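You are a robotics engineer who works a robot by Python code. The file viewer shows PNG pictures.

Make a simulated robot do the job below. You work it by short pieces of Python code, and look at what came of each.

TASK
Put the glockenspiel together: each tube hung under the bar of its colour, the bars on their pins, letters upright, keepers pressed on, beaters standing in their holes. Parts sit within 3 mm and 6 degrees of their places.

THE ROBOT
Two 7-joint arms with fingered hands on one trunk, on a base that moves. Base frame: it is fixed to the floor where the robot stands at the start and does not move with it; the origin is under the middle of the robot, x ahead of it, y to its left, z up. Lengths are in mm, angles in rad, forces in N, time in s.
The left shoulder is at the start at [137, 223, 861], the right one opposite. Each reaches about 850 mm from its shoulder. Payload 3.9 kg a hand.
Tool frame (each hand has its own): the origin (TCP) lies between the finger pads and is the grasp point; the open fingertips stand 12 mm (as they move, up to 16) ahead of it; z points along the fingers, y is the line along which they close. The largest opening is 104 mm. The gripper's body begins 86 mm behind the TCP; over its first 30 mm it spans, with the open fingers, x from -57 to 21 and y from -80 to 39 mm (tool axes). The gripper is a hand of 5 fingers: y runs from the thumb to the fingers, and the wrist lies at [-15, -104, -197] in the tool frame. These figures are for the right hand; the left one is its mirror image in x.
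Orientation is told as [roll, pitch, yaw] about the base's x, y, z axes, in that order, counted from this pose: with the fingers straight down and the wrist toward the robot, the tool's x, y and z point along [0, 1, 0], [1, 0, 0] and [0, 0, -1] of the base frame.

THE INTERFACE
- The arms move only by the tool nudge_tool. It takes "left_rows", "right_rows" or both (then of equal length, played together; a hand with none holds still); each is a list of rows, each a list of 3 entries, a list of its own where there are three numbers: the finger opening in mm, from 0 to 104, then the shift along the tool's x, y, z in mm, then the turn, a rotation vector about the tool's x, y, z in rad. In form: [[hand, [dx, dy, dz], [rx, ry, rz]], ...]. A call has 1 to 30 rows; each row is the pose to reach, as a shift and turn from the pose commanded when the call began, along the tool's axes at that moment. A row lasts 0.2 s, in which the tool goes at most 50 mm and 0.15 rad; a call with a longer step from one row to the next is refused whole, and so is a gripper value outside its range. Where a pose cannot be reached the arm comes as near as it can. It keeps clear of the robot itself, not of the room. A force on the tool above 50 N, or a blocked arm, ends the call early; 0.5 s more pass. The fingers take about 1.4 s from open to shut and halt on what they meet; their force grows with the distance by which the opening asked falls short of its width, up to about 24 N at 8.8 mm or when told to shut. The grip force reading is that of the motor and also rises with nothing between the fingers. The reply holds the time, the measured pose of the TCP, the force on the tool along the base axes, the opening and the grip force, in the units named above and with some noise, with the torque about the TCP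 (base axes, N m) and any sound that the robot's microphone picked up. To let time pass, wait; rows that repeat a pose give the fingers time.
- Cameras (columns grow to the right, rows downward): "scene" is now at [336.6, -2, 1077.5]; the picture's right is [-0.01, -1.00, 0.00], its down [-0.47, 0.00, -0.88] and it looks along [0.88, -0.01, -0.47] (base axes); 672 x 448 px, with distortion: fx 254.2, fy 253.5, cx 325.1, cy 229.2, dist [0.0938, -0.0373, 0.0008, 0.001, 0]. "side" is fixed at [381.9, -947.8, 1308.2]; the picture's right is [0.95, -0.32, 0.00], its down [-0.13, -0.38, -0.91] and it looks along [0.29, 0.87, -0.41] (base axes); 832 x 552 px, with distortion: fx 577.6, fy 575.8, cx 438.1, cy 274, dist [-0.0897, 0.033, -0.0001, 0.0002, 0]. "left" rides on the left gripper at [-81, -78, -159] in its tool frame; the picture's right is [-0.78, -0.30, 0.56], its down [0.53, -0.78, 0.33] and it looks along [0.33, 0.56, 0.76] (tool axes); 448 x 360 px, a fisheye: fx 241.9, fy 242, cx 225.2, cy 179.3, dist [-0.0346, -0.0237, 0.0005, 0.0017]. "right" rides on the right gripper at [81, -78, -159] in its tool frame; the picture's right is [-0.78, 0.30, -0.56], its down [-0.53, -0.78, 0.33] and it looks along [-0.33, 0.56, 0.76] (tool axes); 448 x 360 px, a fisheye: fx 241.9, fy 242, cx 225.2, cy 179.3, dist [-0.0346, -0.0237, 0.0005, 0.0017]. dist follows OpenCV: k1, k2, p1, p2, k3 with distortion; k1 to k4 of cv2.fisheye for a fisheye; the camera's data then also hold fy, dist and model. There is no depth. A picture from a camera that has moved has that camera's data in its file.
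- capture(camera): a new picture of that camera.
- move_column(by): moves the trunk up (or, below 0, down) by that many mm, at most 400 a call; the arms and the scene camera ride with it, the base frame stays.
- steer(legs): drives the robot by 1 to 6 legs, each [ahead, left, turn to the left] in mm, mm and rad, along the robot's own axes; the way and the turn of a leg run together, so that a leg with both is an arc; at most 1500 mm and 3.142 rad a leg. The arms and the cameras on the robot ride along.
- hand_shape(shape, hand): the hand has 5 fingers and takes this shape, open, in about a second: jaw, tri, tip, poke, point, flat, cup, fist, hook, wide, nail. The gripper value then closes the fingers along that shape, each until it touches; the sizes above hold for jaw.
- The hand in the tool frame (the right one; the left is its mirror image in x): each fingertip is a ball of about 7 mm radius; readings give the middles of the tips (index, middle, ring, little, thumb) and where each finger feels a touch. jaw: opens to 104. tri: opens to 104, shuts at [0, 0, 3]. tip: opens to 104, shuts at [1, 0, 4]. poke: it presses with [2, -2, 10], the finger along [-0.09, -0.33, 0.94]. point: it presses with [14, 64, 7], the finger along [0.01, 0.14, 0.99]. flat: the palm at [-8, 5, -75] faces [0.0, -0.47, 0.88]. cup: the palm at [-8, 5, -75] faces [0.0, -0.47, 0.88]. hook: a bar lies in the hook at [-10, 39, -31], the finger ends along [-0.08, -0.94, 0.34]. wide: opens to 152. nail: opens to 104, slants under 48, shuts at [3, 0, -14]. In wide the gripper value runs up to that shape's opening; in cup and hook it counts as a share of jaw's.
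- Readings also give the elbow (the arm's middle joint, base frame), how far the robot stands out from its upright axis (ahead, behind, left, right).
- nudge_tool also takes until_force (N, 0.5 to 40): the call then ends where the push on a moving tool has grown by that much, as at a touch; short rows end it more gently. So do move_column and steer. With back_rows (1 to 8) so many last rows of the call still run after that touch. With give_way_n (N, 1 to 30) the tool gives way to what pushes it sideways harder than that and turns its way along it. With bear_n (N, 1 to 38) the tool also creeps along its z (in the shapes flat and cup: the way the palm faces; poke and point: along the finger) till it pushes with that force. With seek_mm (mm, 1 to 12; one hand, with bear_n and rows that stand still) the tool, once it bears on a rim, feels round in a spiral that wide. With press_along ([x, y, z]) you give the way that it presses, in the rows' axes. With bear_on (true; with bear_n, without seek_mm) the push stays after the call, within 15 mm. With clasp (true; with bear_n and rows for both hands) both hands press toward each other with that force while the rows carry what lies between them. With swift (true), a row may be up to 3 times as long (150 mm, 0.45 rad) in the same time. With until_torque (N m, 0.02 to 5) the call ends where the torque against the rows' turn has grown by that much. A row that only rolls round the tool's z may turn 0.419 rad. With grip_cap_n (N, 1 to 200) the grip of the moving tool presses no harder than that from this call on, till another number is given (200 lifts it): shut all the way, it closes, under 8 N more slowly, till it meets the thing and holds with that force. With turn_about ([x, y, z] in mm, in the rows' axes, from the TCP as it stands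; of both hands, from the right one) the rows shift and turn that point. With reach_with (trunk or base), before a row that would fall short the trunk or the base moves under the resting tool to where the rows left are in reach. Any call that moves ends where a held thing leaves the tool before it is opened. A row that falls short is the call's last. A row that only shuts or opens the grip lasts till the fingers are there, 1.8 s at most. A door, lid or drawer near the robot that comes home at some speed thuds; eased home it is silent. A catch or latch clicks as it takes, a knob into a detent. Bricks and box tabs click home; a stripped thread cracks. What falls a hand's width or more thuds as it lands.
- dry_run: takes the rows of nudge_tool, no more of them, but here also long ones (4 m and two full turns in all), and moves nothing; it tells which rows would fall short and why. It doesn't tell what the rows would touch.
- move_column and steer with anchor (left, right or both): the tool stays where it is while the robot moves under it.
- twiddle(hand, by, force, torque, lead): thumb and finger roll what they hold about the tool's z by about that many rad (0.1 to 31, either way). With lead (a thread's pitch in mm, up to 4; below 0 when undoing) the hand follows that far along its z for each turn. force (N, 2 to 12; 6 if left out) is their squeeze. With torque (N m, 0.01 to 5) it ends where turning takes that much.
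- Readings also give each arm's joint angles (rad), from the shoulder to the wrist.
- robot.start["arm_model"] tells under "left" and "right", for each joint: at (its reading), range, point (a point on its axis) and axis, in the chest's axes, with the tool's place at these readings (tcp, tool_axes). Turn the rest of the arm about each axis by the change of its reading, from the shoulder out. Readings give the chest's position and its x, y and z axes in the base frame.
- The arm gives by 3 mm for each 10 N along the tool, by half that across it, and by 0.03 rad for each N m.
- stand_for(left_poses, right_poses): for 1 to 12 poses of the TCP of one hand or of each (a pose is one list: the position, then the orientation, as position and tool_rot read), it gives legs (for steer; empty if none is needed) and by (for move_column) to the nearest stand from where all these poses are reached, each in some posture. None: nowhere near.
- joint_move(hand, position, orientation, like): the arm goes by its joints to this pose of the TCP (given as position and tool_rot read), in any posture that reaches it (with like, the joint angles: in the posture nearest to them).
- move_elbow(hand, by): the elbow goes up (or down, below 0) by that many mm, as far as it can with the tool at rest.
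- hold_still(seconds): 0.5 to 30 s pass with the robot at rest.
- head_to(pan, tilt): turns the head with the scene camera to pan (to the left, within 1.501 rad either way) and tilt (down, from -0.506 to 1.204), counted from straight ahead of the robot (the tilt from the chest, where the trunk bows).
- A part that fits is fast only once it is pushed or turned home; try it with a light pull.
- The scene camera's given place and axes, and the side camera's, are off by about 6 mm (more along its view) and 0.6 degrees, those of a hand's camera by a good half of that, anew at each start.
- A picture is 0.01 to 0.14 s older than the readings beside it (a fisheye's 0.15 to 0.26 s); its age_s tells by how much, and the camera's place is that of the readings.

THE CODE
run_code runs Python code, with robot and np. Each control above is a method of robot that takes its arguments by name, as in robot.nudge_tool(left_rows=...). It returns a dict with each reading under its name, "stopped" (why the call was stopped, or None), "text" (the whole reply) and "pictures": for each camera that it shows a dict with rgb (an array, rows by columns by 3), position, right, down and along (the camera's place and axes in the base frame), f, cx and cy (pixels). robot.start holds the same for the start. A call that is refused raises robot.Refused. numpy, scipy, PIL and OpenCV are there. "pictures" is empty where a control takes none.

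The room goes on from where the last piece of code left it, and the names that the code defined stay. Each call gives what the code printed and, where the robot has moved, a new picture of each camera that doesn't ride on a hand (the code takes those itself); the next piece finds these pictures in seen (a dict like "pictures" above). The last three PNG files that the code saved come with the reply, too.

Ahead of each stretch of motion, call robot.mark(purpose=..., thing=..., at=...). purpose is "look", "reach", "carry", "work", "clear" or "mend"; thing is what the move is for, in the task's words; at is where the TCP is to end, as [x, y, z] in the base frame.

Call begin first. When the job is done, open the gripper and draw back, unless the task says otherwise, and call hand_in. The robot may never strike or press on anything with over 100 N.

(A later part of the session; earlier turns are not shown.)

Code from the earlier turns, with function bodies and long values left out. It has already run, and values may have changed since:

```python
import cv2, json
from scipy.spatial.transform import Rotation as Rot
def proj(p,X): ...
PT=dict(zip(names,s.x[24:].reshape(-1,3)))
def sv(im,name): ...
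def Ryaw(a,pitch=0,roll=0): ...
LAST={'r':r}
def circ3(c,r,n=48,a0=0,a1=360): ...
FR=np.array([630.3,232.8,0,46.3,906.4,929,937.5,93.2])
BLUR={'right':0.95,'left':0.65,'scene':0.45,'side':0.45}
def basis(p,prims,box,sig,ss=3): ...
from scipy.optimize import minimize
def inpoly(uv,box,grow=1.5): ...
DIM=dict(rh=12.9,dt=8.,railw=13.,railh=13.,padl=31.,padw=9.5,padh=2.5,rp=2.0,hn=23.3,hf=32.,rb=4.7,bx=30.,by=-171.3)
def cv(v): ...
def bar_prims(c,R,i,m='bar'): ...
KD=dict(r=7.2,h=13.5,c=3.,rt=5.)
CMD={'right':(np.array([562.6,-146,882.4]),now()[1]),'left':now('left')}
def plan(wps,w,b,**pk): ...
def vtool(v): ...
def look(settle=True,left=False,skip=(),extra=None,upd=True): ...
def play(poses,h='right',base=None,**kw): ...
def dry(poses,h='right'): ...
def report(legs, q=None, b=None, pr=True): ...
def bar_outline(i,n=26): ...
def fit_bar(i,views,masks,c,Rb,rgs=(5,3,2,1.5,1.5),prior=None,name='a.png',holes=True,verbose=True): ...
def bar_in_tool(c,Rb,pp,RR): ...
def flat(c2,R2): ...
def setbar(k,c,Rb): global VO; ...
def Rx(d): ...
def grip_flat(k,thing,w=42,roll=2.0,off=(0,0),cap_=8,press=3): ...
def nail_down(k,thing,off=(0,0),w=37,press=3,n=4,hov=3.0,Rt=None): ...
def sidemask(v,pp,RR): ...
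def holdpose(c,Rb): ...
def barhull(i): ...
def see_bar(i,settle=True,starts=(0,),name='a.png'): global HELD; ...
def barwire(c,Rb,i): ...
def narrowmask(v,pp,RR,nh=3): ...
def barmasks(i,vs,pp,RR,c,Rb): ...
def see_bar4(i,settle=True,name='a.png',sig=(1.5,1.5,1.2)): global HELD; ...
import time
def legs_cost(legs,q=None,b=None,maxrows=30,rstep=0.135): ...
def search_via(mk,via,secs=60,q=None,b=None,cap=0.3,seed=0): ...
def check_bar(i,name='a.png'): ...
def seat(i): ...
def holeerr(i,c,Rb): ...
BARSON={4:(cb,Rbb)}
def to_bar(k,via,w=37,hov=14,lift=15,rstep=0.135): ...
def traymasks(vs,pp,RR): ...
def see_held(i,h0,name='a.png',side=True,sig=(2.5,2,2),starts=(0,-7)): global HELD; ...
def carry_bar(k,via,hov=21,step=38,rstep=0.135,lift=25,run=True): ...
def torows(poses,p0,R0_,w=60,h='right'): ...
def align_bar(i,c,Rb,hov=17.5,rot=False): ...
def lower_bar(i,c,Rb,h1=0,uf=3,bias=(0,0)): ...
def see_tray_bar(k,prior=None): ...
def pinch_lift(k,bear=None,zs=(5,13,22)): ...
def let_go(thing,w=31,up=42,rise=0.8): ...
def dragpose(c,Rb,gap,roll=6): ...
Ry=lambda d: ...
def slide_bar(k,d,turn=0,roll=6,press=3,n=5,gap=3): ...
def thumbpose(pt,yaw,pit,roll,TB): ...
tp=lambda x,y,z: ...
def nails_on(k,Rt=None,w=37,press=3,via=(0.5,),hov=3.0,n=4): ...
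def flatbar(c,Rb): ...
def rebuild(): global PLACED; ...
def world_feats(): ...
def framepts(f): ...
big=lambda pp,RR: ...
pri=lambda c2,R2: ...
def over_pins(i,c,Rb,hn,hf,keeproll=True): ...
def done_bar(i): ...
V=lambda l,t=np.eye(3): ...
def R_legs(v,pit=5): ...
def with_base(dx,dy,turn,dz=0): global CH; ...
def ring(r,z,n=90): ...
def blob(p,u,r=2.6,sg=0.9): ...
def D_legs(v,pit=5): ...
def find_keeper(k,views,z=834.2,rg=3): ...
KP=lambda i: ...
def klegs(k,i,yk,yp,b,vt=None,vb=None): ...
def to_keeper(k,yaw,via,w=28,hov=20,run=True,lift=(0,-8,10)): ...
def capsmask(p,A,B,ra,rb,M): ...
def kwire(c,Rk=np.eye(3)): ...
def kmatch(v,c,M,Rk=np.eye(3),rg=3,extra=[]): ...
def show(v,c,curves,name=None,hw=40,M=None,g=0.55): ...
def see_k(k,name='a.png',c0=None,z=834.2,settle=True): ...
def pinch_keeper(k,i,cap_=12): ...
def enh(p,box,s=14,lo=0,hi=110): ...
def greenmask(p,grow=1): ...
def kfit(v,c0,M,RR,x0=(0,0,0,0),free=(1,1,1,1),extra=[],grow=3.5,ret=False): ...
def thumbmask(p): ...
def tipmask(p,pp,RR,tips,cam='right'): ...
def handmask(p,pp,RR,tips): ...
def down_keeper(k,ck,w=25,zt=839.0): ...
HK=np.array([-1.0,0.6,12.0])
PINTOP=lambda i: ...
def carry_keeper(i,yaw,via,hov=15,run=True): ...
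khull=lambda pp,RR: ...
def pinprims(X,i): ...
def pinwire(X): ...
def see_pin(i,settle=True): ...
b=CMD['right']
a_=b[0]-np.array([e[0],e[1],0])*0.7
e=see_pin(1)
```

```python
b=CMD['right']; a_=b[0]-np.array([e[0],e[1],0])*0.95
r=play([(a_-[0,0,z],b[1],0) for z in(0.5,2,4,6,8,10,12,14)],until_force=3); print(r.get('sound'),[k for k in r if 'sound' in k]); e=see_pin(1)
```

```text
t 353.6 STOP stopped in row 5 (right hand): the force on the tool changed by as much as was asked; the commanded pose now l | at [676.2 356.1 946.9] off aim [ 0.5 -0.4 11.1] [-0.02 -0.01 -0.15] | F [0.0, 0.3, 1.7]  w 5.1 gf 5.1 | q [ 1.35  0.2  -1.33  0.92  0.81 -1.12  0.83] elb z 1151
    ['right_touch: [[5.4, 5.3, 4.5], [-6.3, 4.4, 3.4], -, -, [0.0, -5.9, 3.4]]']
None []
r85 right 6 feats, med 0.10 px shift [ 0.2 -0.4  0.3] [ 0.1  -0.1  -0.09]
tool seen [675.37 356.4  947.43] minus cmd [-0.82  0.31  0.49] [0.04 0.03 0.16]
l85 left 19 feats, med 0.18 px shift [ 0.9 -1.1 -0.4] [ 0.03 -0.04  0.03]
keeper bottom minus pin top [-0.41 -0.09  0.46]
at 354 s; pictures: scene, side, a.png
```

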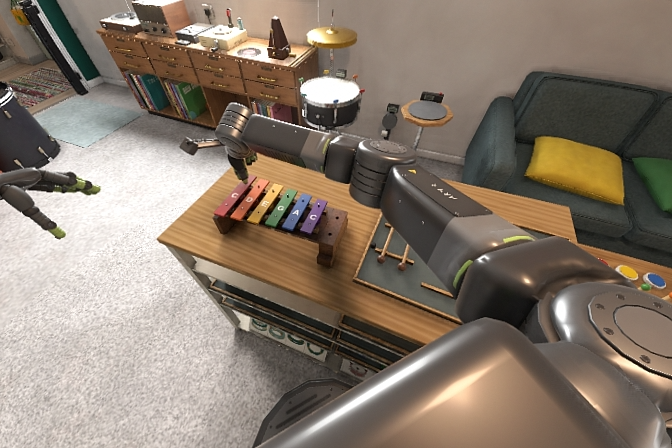

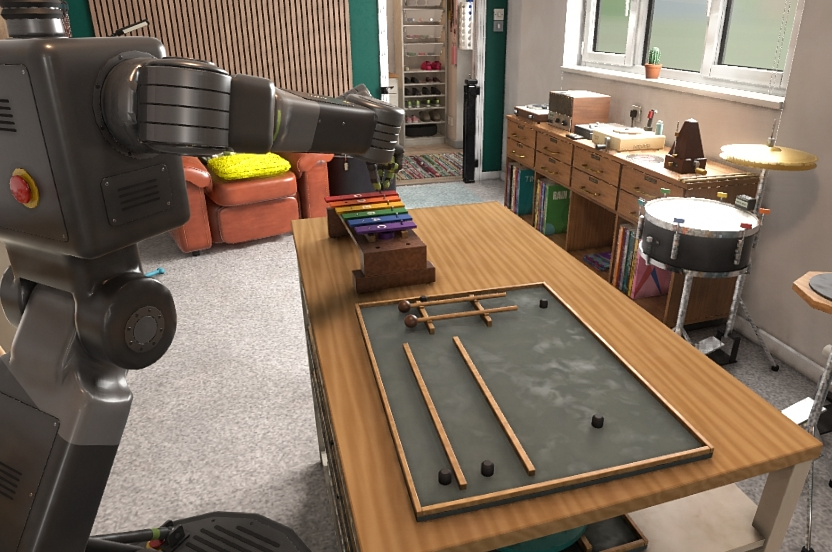

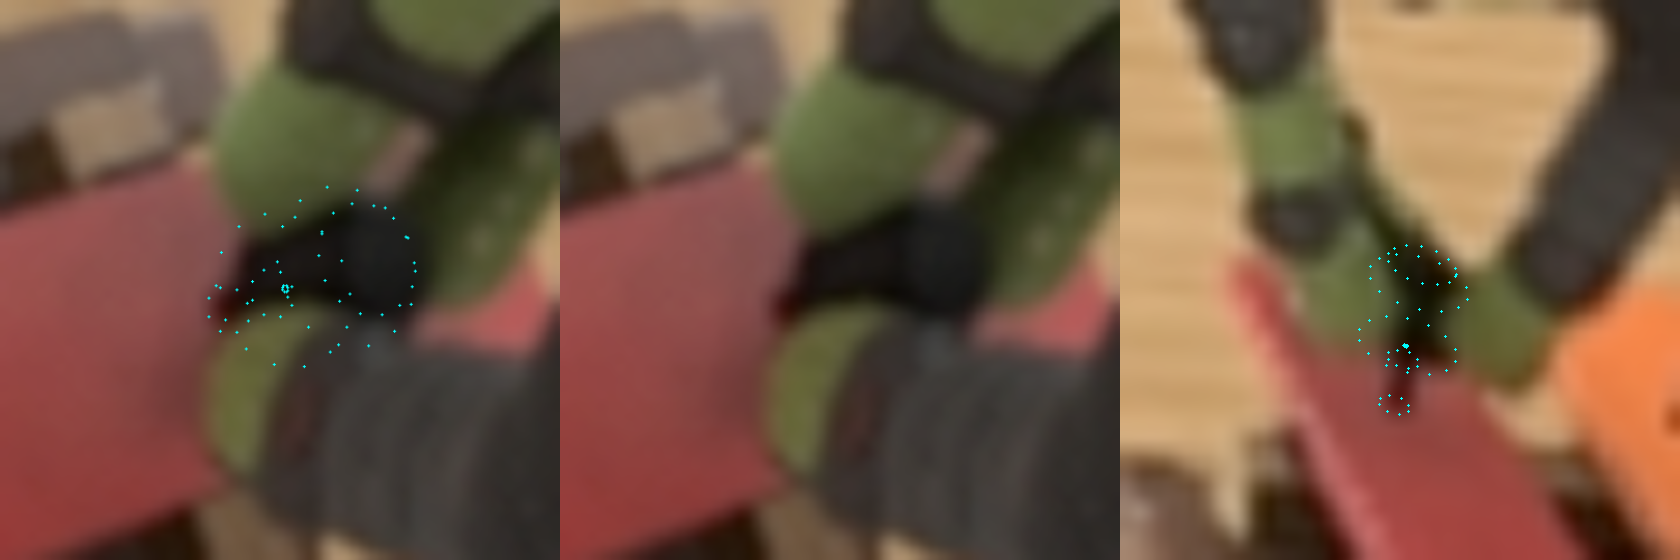

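```python
def rfit(obs,build,x0,step,maxfev=500,pr=None):
    # obs: (view, hull, mask); build(x,view)->prims ; returns best x
    D=[]
    for v,hull,M,grow in obs:
        cam,p=cv(v); uv=proj(p,hull); box=np.r_[np.floor(uv.min(0)-grow-2),np.ceil(uv.max(0)+grow+3)].astype(int); Mi=inpoly(uv,box,grow)
        if M is not None: Mi&=~M[box[1]:box[3],box[0]:box[2]]
        Vv,U=np.nonzero(Mi); D.append((v,cam,p,box,Mi,p['rgb'][Vv+box[1],U+box[0]].astype(float),np.stack([U-U.mean(),Vv-Vv.mean()],1)/10))
    def one(x,d,full=False):
        v,cam,p,box,Mi,I,G=d; B=basis(p,build(x,v),box,BLUR[cam])[Mi].astype(float); B=np.hstack([B,G*B[:,:1]]); co=np.linalg.solve(B.T@B+1e-2*np.eye(B.shape[1]),B.T@I); e=I-B@co
        return B@co if full else np.log((e**2).sum()/len(e)+3)*np.sqrt(len(e))
    x0=np.array(x0,float); s=minimize(lambda x:sum(one(x,d) for d in D)+(pr(x) if pr else 0),x0,method='Nelder-Mead',options=dict(xatol=0.03,fatol=0.01,maxfev=maxfev,initial_simplex=np.vstack([x0,x0+np.diag(step)])))
    ims=[]
    for d in D:
        a=np.zeros(d[4].shape+(3,)); b_=a.copy(); a[d[4]]=d[5]; b_[d[4]]=one(s.x,d,True); ims.append(cv2.resize((np.clip(np.vstack([a,b_])/max(110,d[5].max()),0,1)**.7*255).astype(np.uint8),(330,660),interpolation=cv2.INTER_NEAREST))
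    LAST['kimg']=np.hstack(ims); return s.x
def kp(c,r,h,ch,rt,R=np.eye(3)): return [dict(k='cyl',m='k',o=np.array(c,float),R=R,ro=r,z0=0,z1=h-ch),dict(k='cyl',m='kt',o=np.array(c,float),R=R,ro=r,r1=rt,z0=h-ch,z1=h)]
hullof=lambda c:np.vstack([circ3(np.array(c)+[0,0,dz],7.5,12) for dz in(-7,7)])
for v,k in(('r78',np.array([617.9,-202,834.2])),('d79',PT['k5']),('d79',PT['k4']),('r45',PT['k5']),('r44',PT['k5']),('d153',np.array([767.5,-458.5,834]))):
    x=rfit([(v,hullof(k),greenmask(cv(v)[1]) if v[0]=='r' else None,3)],lambda x,v:kp([k[0]+x[0],k[1]+x[1],827.4],*x[2:]),[0,0,7,13.3,3,5],[.7,.7,.4,.7,.7,.5]); print(v,x.round(2)); 
    if v in('r78','r44'): sv(LAST['kimg'],'a.png' if v=='r78' else 'b.png')
```

```text
r78 [-0.42 -0.35  7.25 13.5   4.24  4.28]
d79 [-0.11 -0.28  7.21 14.35  3.36  4.51]
d79 [-0.01 -0.22  7.13 14.2   3.26  4.68]
r45 [ 0.22  0.85  7.36 12.92  3.13  4.33]
r44 [ 0.71  1.65  7.43 15.41  5.79  5.05]
d153 [-0.88 -1.31  7.45 14.72  4.36  4.91]
at 354 s; pictures: a.png, b.png
```

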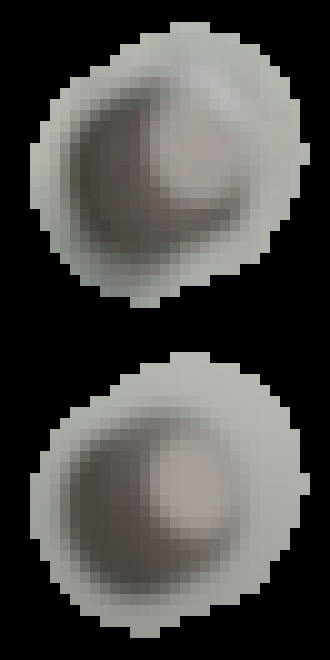

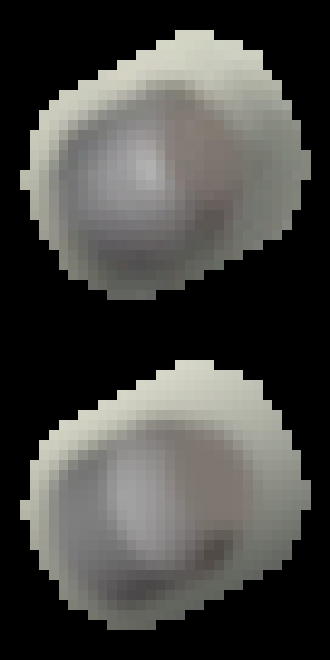

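```python
KD.update(r=7.1,h=14.0,c=3.5,rt=4.6)
def fingerprims(pp,RR,T,d=(0,0,0)):
    P=[]; w=lambda x:pp+RR@(np.array(x,float)+d)
    for nm,B,dr,r_ in(('i',T[0],(0,0.62,-0.78),7.0),('m',T[1],(0,0.62,-0.78),7.0),('t',T[2],(0,-0.55,-0.83),8.0)):
        dr=np.array(dr); P.append(dict(k='sph',m=nm,o=w(B),r=r_)); z=RR@dr/np.linalg.norm(dr); x=np.cross(z,[1,0,0]); x/=np.linalg.norm(x)
        P.append(dict(k='cyl',m=nm,o=w(B),R=np.stack([x,np.cross(z,x),z],1),ro=r_,z0=0,z1=22))
    return P
T3=np.array([[8.5,8.3,4.5],[-8.5,9.2,3.9],[0.4,-11.7,2.9]]); FL=np.diag([1,-1,-1.])
def fit_inhand(n,i,x0=(-0.3,0.6,11.5,0,0,0),tilt=False,pin=True,name='a.png'):
    vr,vl='r%d'%n,'l%d'%n; pp,RR=vtool(vr); X=PINTOP(i)+[0,0,1]; env=pinprims(X,i)
    def build(x,v):
        Rk=RR@(Rot.from_rotvec(np.radians([x[6]*4,x[7]*4,0])).as_matrix() if tilt else np.eye(3))@FL
        return kp(pp+RR@x[:3],7.1,14,3.5,4.6,Rk)+fingerprims(pp,RR,T3,x[3:6])+env
    hull=np.vstack([pp+circ3([0,0.6,z],7.5,12)@RR.T for z in(-3,12)])
    M=np.zeros((360,448),np.uint8); cv2.fillPoly(M,[np.array([(212,232),(216,224),(222,220),(250,222),(250,260),(208,260)])],1)
    x0=list(x0)+([0,0] if tilt else [])
    x=rfit([(vr,hull,M>0,3.5),(vl,hull,None,2.5)],build,x0,[.8]*len(x0),pr=lambda x:0.5*(x[3:6]**2).sum(),maxfev=450); sv(LAST['kimg'],name); print(n,'keeper bottom in tool',x[:3].round(2),'fingers off',x[3:6].round(2),x[6:].round(2)*4,'minus pin',(pp+RR@x[:3]-PINTOP(i)).round(2)); return x
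t0=time.time()
for n,nm in((82,'a.png'),(84,'b.png'),(85,'c.png')): fit_inhand(n,1,name=nm)
print(time.time()-t0)
```

```text
82 keeper bottom in tool [-2.03  1.19 12.83] fingers off [-1.42  0.83  0.4 ] [] minus pin [ 2.19  1.42 14.17]
84 keeper bottom in tool [-1.66  0.9  12.21] fingers off [-0.41 -0.09  0.29] [] minus pin [-0.32 -1.15  2.62]
85 keeper bottom in tool [-2.44  1.53 12.43] fingers off [-1.32  0.27  0.51] [] minus pin [ 1.27 -0.45  0.02]
24.645646810531616
at 354 s; pictures: a.png, b.png, c.png
```

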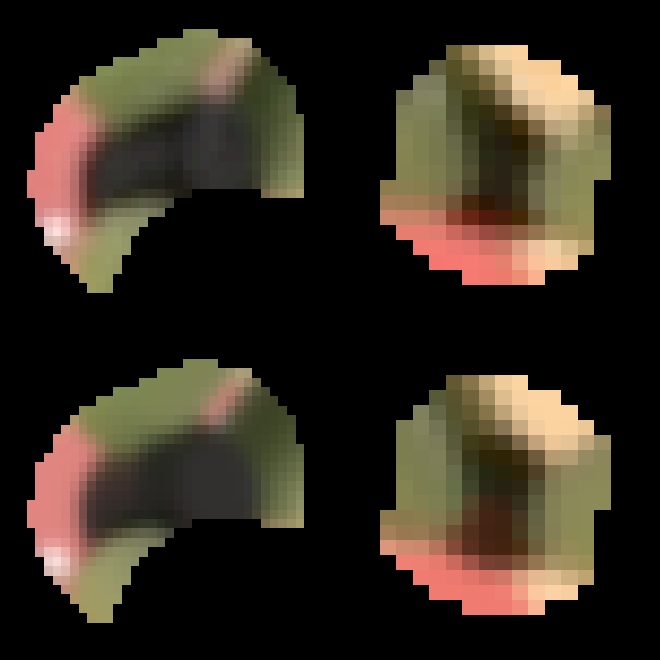

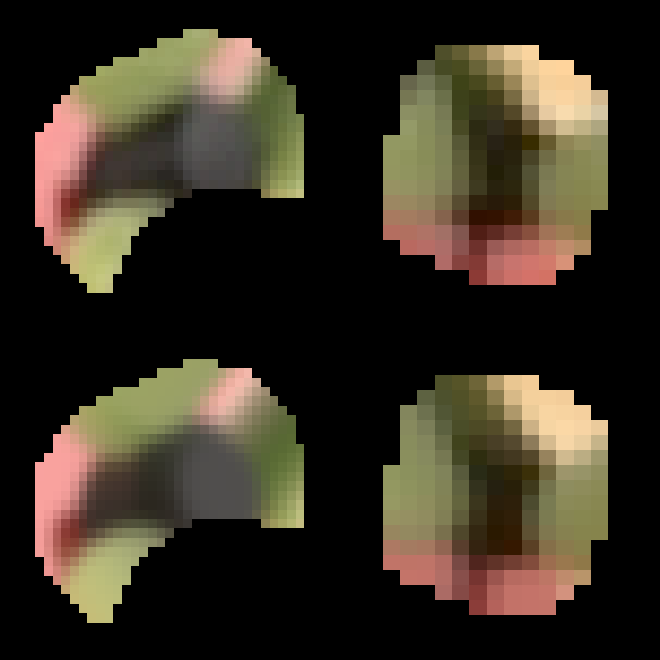

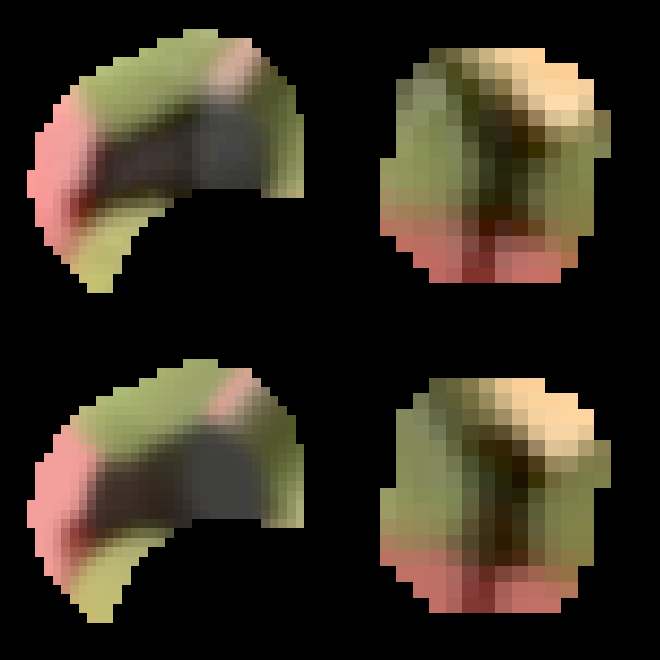

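```python
HK=np.array([-2.0,1.2,12.5]); _PT0=PINTOP
PINTOP=lambda i:PT['f%d'%i]*[1,1,0]+[0.3,-0.3,FR[4]+DIM['hf']+0.6]
b=CMD['right']; robot.mark(purpose='work',thing='keeper',at=(b[0]-[0,0,10]).round(1).tolist())
r=play([(b[0]+np.array([-1.2,0.45,0])*t,b[1],0) for t in(0.4,0.8,1,1,1,1)],bear_n=3); print(r['right_moment']); e=see_pin(1)
```

```text
t 355.5  | at [673.4 355.7 940.6] off aim [-0.8 -1.1 -6.8] [ 0.01 -0.05 -0.22] | F [-0.2, -0.1, 0.4] [-0.38, -0.01, -0.07] w 4.3 gf 6.1 | q [ 1.34  0.19 -1.33  0.92  0.8  -1.11  0.84] elb z 1144
    ['right_touch: [[5.3, 4.6, 4.0], [-6.5, 5.7, 3.6], -, -, [-0.5, -6.0, 3.4]]']
[-0.01, 0.01, 0.03]
r86 right 6 feats, med 0.22 px shift [ 0.  -1.   0.7] [ 0.05 -0.05 -0.04]
tool seen [674.23 356.68 940.83] minus cmd [0.86 0.97 0.22] [-0.06  0.05  0.13]
l86 left 19 feats, med 0.18 px shift [ 0.7 -0.7 -0.3] [ 0.05 -0.04  0.03]
keeper bottom minus pin top [-0.42 -0.11 -7.24]
at 356 s; pictures: scene, side, a.png
```

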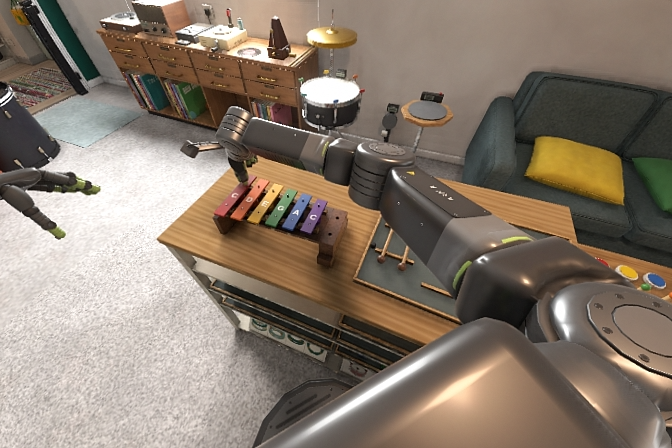

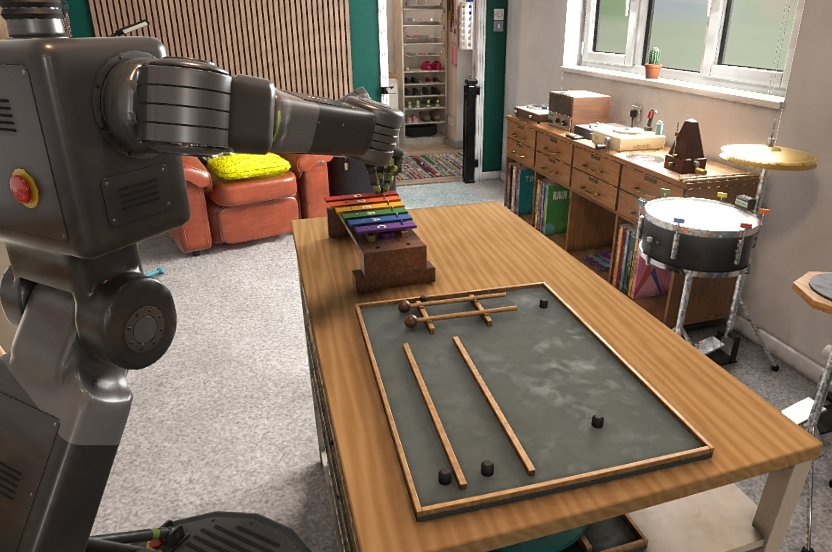

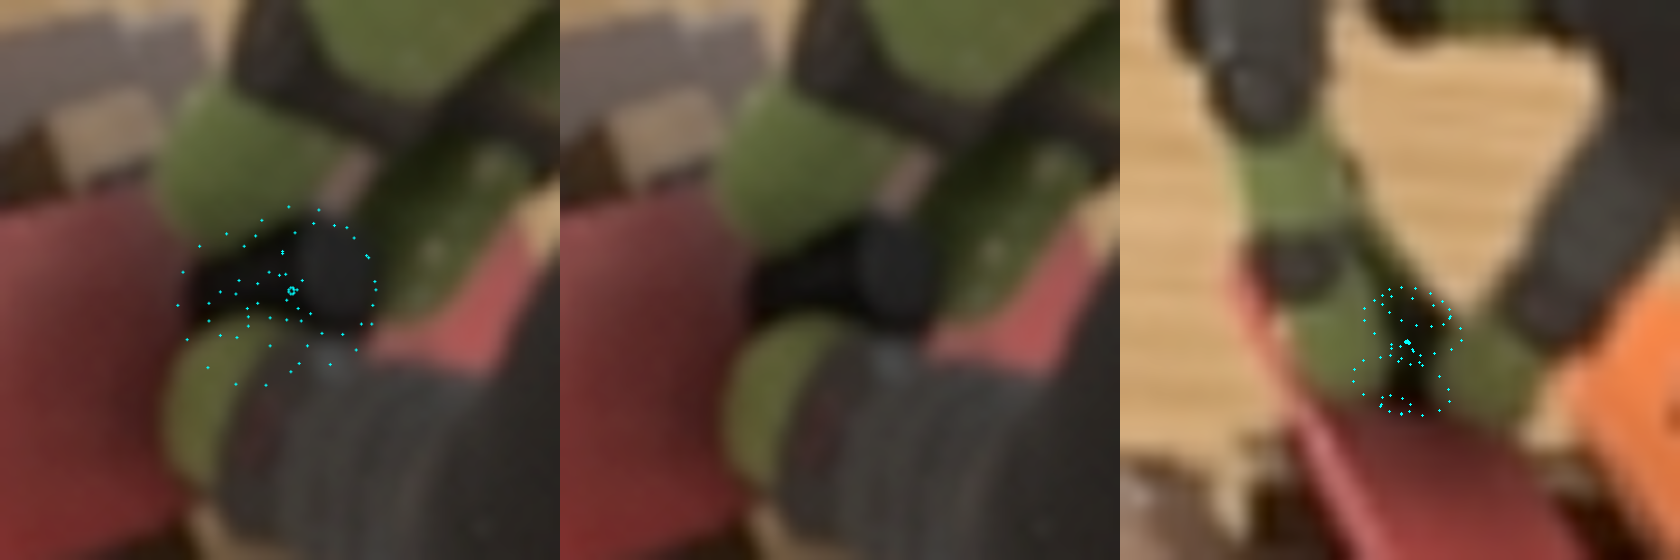

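```python
b=CMD['right']; r=play([(b[0],b[1],0)]*6,bear_n=8); print(r['right_moment'],r['right_fingertips'],r['text'][:200]); e=see_pin(1); print(LAST['r']['right_mean force'],LAST['r'].get('right_touch'))
```

```text
t 357.4  | at [673.9 356.1 937.5] off aim [-0.4 -0.6 -3.4] [ 0.3  -0.12 -0.09] | F [0.0, -0.4, 8.3] [0.38, -0.04, 5.7] w 4.3 gf 6.3 | q [ 1.33  0.19 -1.33  0.91  0.8  -1.09  0.83] elb z 1146
    ['right_touch: [[5.2, 6.1, 6.6], [-6.0, 4.6, 3.5], -, -, [1.0, -9.1, 6.8]]']
[-0.03, 0.06, 0.01] [[8.6, 6.8, 3.9], [-9.0, 9.1, 4.2], [-25.0, -4.4, -65.2], [-36.9, -6.3, -70.9], [-0.5, -11.7, 3.4]] clock: 357.4
left_position: [391.8, 544.1, 1022.1]
left_tool_rot: [-0.54, -0.079, 0.296]
left_force: [0.7, -0.2, 0.4]
left_mean force: [0.12, 0.12, 0.06]
left_moment: [0.03, 0.01, 0.0]
left_grip_width
r87 right 5 feats, med 0.10 px shift [ 0.7 -0.3  1. ] [ 0.06 -0.05 -0.06]
tool seen [674.58 357.29 938.  ] minus cmd [0.72 1.16 0.52] [0.01 0.02 0.1 ]
l87 left 18 feats, med 0.16 px shift [-0.8 -1.4  0.5] [ 0.04 -0.03  0.07]
keeper bottom minus pin top [ -0.05   0.57 -10.08]
[0.18, -0.32, 7.91] [[5.6, 6.2, 7.0], [-5.8, 5.6, 2.8], None, None, [1.2, -10.3, 7.3]]
at 358 s; pictures: scene, side, a.png
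```

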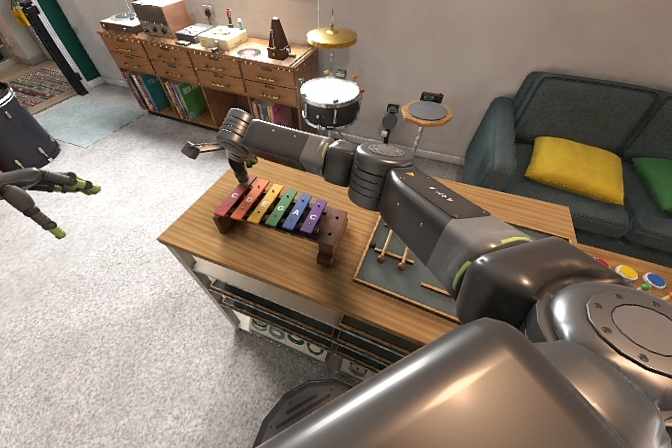

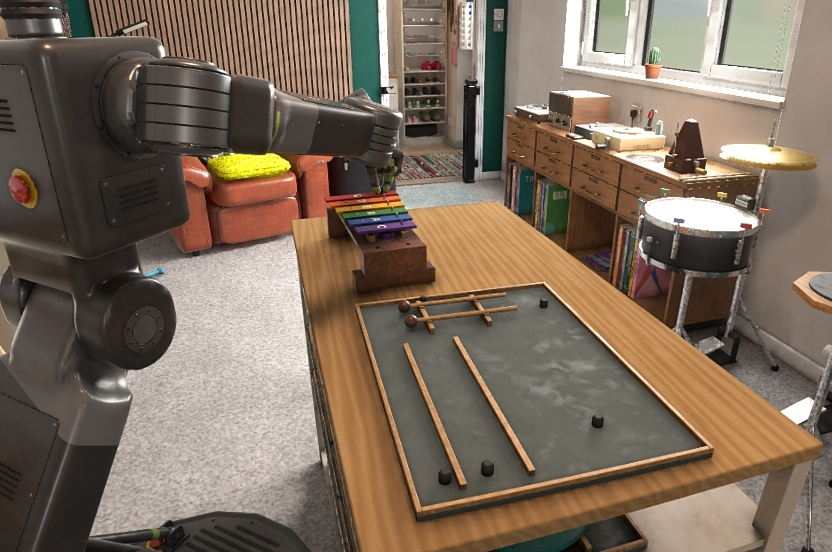

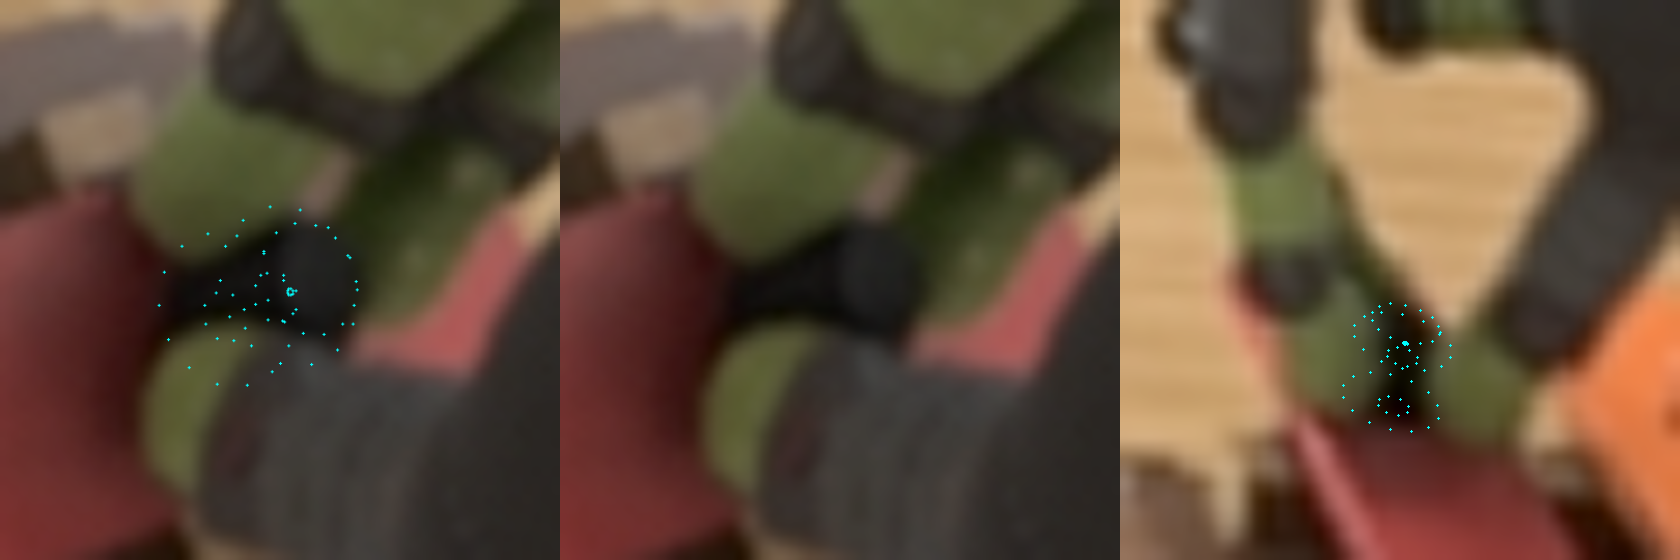

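```python
b=CMD['right']; r=play([(b[0]+[0,0,z],b[1],0) for z in(2.5,4.5,4.5,4.5)]); print(r['right_fingertips']); e=see_pin(1); print(LAST['r']['right_mean force'])
```

```text
t 358.8  | at [674.3 356.  937.6] off aim [-0.3 -1.3 -4.9] [-0.21  0.1  -0.15] | F [0.0, 1.4, 2.6] [0.49, 0.38, 2.38] w 4.0 gf 5.9 | q [ 1.33  0.19 -1.32  0.92  0.79 -1.1   0.84] elb z 1143
    ['right_touch: [[5.2, 6.1, 6.2], [-6.0, 4.8, 2.6], -, -, [0.2, -6.8, 3.9]]']
[[8.6, 6.8, 3.9], [-9.0, 9.1, 4.2], [-25.0, -4.4, -65.2], [-36.9, -6.3, -70.9], [-0.5, -11.7, 3.4]]
r88 right 5 feats, med 0.12 px shift [-0.3 -0.8  1. ] [ 0.07 -0.08 -0.1 ]
tool seen [674.44 356.84 938.15] minus cmd [-0.14 -0.45 -4.35] [-0.2   0.13 -0.02]
l88 left 18 feats, med 0.18 px shift [-0.5 -1.5  0.2] [ 0.04 -0.02  0.06]
keeper bottom minus pin top [-0.22  0.07 -9.93]
[0.21, 0.81, 2.74]
at 359 s; pictures: scene, side, a.png
```

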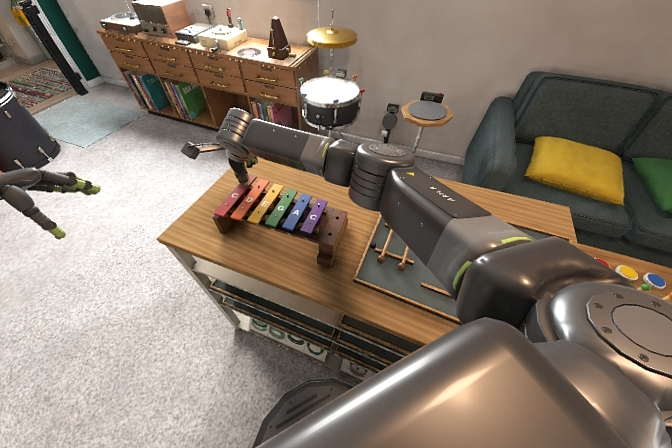

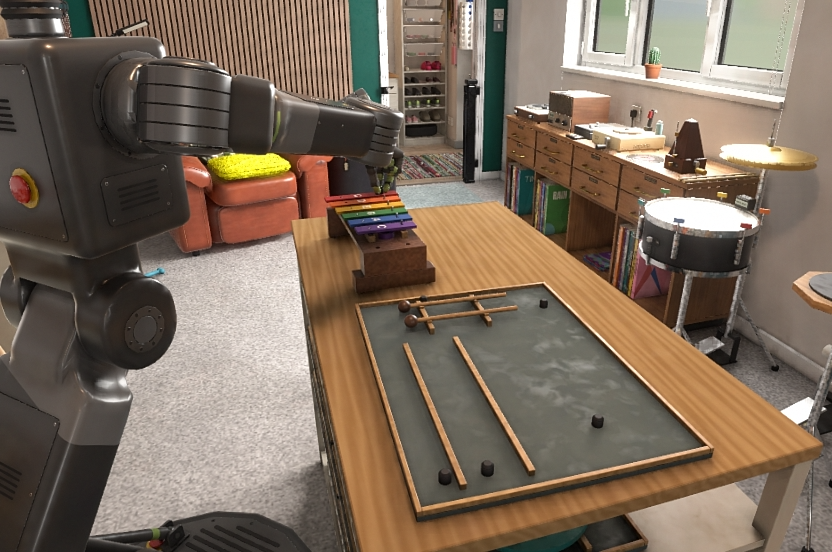

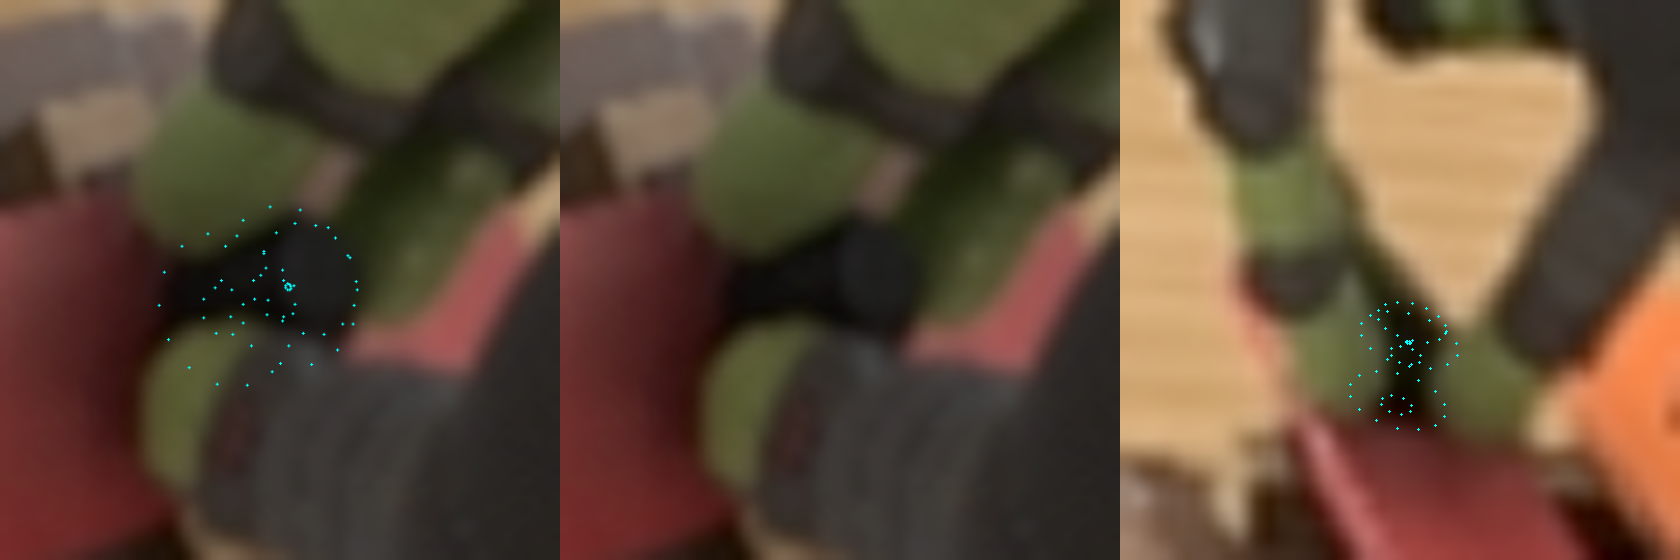

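```python
b=CMD['right']; r=play([(b[0]+[0,0,z],b[1],0) for z in(2.5,5,5,5)]); print(r['right_fingertips']); e=see_pin(1); print(LAST['r']['right_mean force'])
```

```text
t 360.2  | at [675.  356.9 942.4] off aim [ 0.5  0.1 -0.8] [-0.1  -0.06 -0.14] | F [-0.2, 0.7, -0.1] [-0.13, 0.03, 0.25] w 4.1 gf 5.8 | q [ 1.34  0.19 -1.32  0.92  0.8  -1.11  0.83] elb z 1145
    ['right_touch: [[4.4, 4.4, 4.6], [-6.0, 5.5, 3.3], -, -, [-0.5, -6.3, 3.2]]']
[[9.1, 7.2, 4.0], [-9.0, 9.1, 4.2], [-25.0, -4.4, -65.2], [-36.9, -6.3, -70.9], [-0.1, -12.1, 2.9]]
r89 right 6 feats, med 0.19 px shift [-0.1 -0.8  0.4] [ 0.1  -0.09 -0.08]
tool seen [674.82 357.15 942.46] minus cmd [ 0.38  0.31 -0.69] [-0.06 -0.03  0.01]
l89 left 19 feats, med 0.19 px shift [-0.2 -1.6 -0.1] [0.03 0.   0.05]
keeper bottom minus pin top [ 0.17  0.37 -5.61]
[-0.16, -0.22, 0.13]
at 361 s; pictures: scene, side, a.png
```

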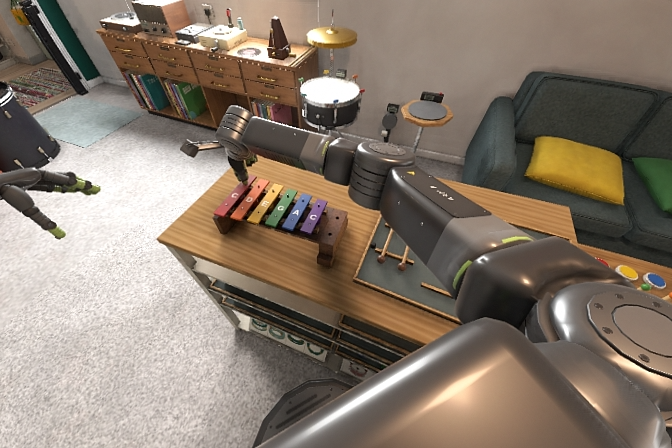

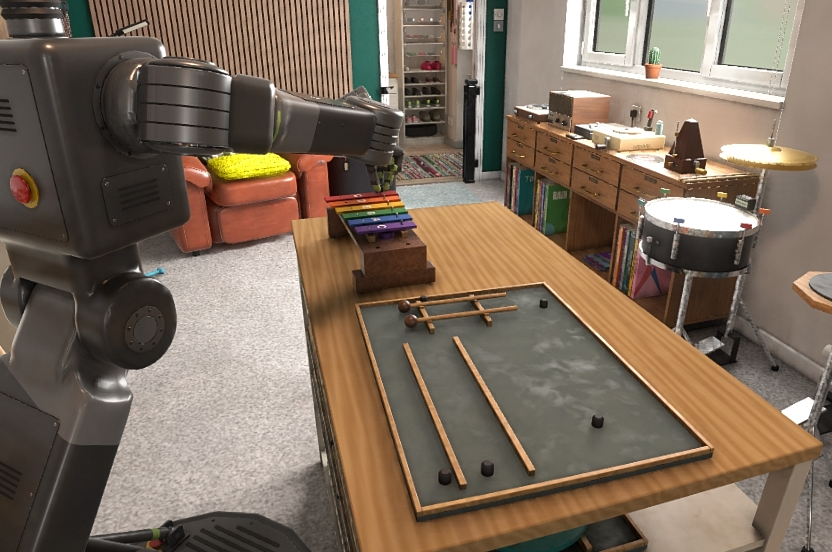

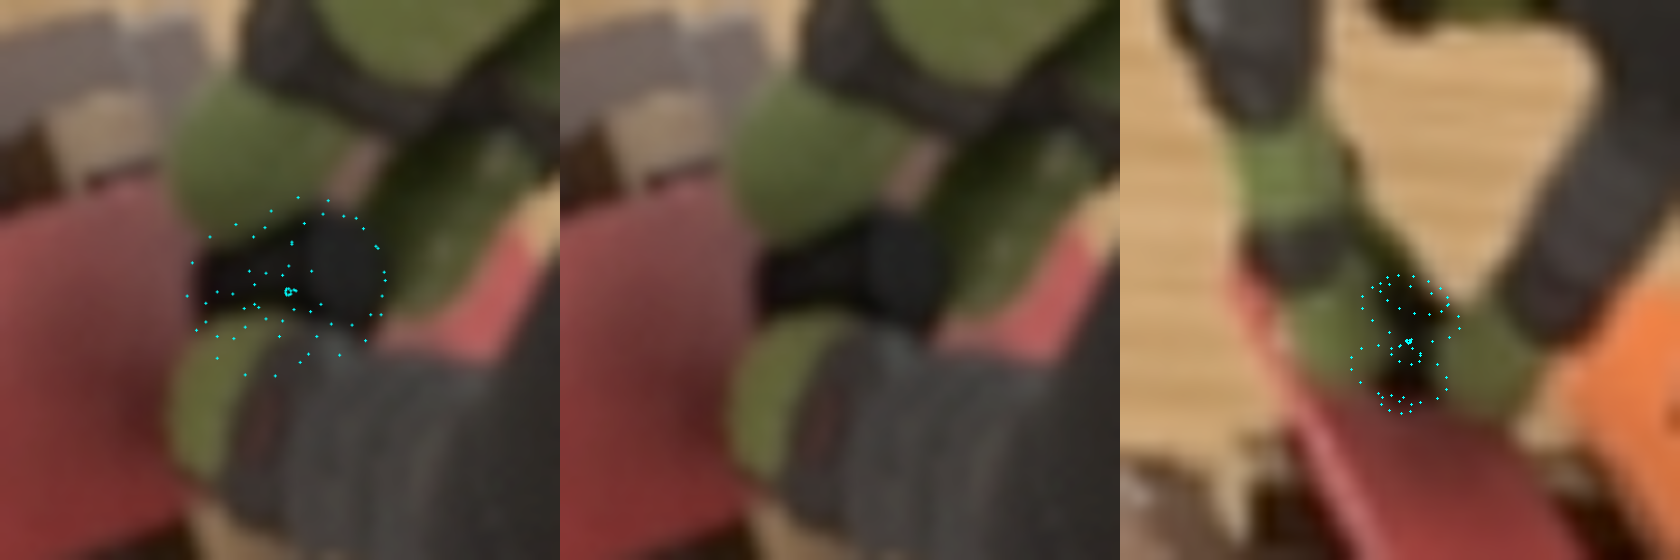

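```python
b=CMD['right']; r=play([(b[0],b[1],14),(b[0]+[0,0,3],b[1],14),(b[0]+[0,0,5.5],b[1],14)])
e=see_pin(1); import shutil; shutil.copy('a.png','b.png')
b=CMD['right']; r=play([(b[0],b[1],0)]*2,grip_cap_n=10); print(r['right_fingertips'])
r=play([(b[0],b[1],0)]*9,bear_n=16); print(r['right_fingertips'],[l for l in r['text'].split('\n') if 'sound' in l or 'click' in l]); e=see_pin(1); print(LAST['r']['right_mean force'])
```

```text
t 362.6  | at [674.3 356.6 946.5] off aim [-0.5 -0.5 -1.5] [ 0.04  0.05 -0.14] | F [0.1, -1.4, 0.6]  w 11.1 gf 0.1 | q [ 1.35  0.19 -1.32  0.92  0.8  -1.12  0.83] elb z 1146
r90 right 6 feats, med 0.14 px shift [0.4 0.  1.5] [ 0.12 -0.04 -0.18]
tool seen [674.37 357.59 947.45] minus cmd [-0.45  0.44 -0.51] [0.01 0.03 0.05]
l90 left 19 feats, med 0.18 px shift [-0.5 -1.6  0. ] [ 0.06 -0.01  0.09]
keeper bottom minus pin top [-0.28  0.81 -0.63]
t 364.3  | at [673.2 358.  949.7] off aim [-1.1  0.5  2.3] [ 0.13 -0.08 -0.07] | F [0.2, 0.5, 3.1] [0.47, 0.22, 1.41] w 1.3 gf 7.3 | q [ 1.35  0.19 -1.32  0.92  0.8  -1.12  0.83] elb z 1148
    ['right_touch: [-, [-5.6, 7.4, 10.9], -, -, [1.1, -4.3, 8.3]]', 'heard: snap']
[[8.1, 5.2, 4.1], [-8.5, 9.7, 3.7], [-25.4, -7.4, -59.3], [-35.8, -8.3, -64.3], [1.4, -4.6, 1.6]]
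t 366.2  | at [674.3 357.3 949.1] off aim [-0.  -0.3  1.6] [ 0.22 -0.31 -0.14] | F [0.8, -3.8, 15.8] [0.53, -2.53, 13.82] w 2.8 gf 10.3 | q [ 1.35  0.18 -1.31  0.9   0.8  -1.11  0.82] elb z 1148
    ['right_touch: [-, [-5.0, 5.7, 10.9], -, -, [0.9, -5.7, 7.8]]']
[[7.7, 4.1, 3.2], [-7.9, 8.8, 4.4], [-24.5, -5.3, -65.2], [-37.5, -5.6, -70.4], [1.0, -6.3, 1.3]] []
r91 right 6 feats, med 0.10 px shift [0.3 0.1 1.1] [ 0.09 -0.06 -0.08]
tool seen [674.47 358.28 949.79] minus cmd [0.12 0.98 0.7 ] [0.02 0.02 0.13]
l91 left 19 feats, med 0.15 px shift [ 0.  -0.8  0.1] [ 0.04 -0.03 -0.02]
keeper bottom minus pin top [-0.12  1.56  1.72]
[0.29, -4.09, 15.95]
at 367 s; pictures: scene, side, b.png, a.png
```

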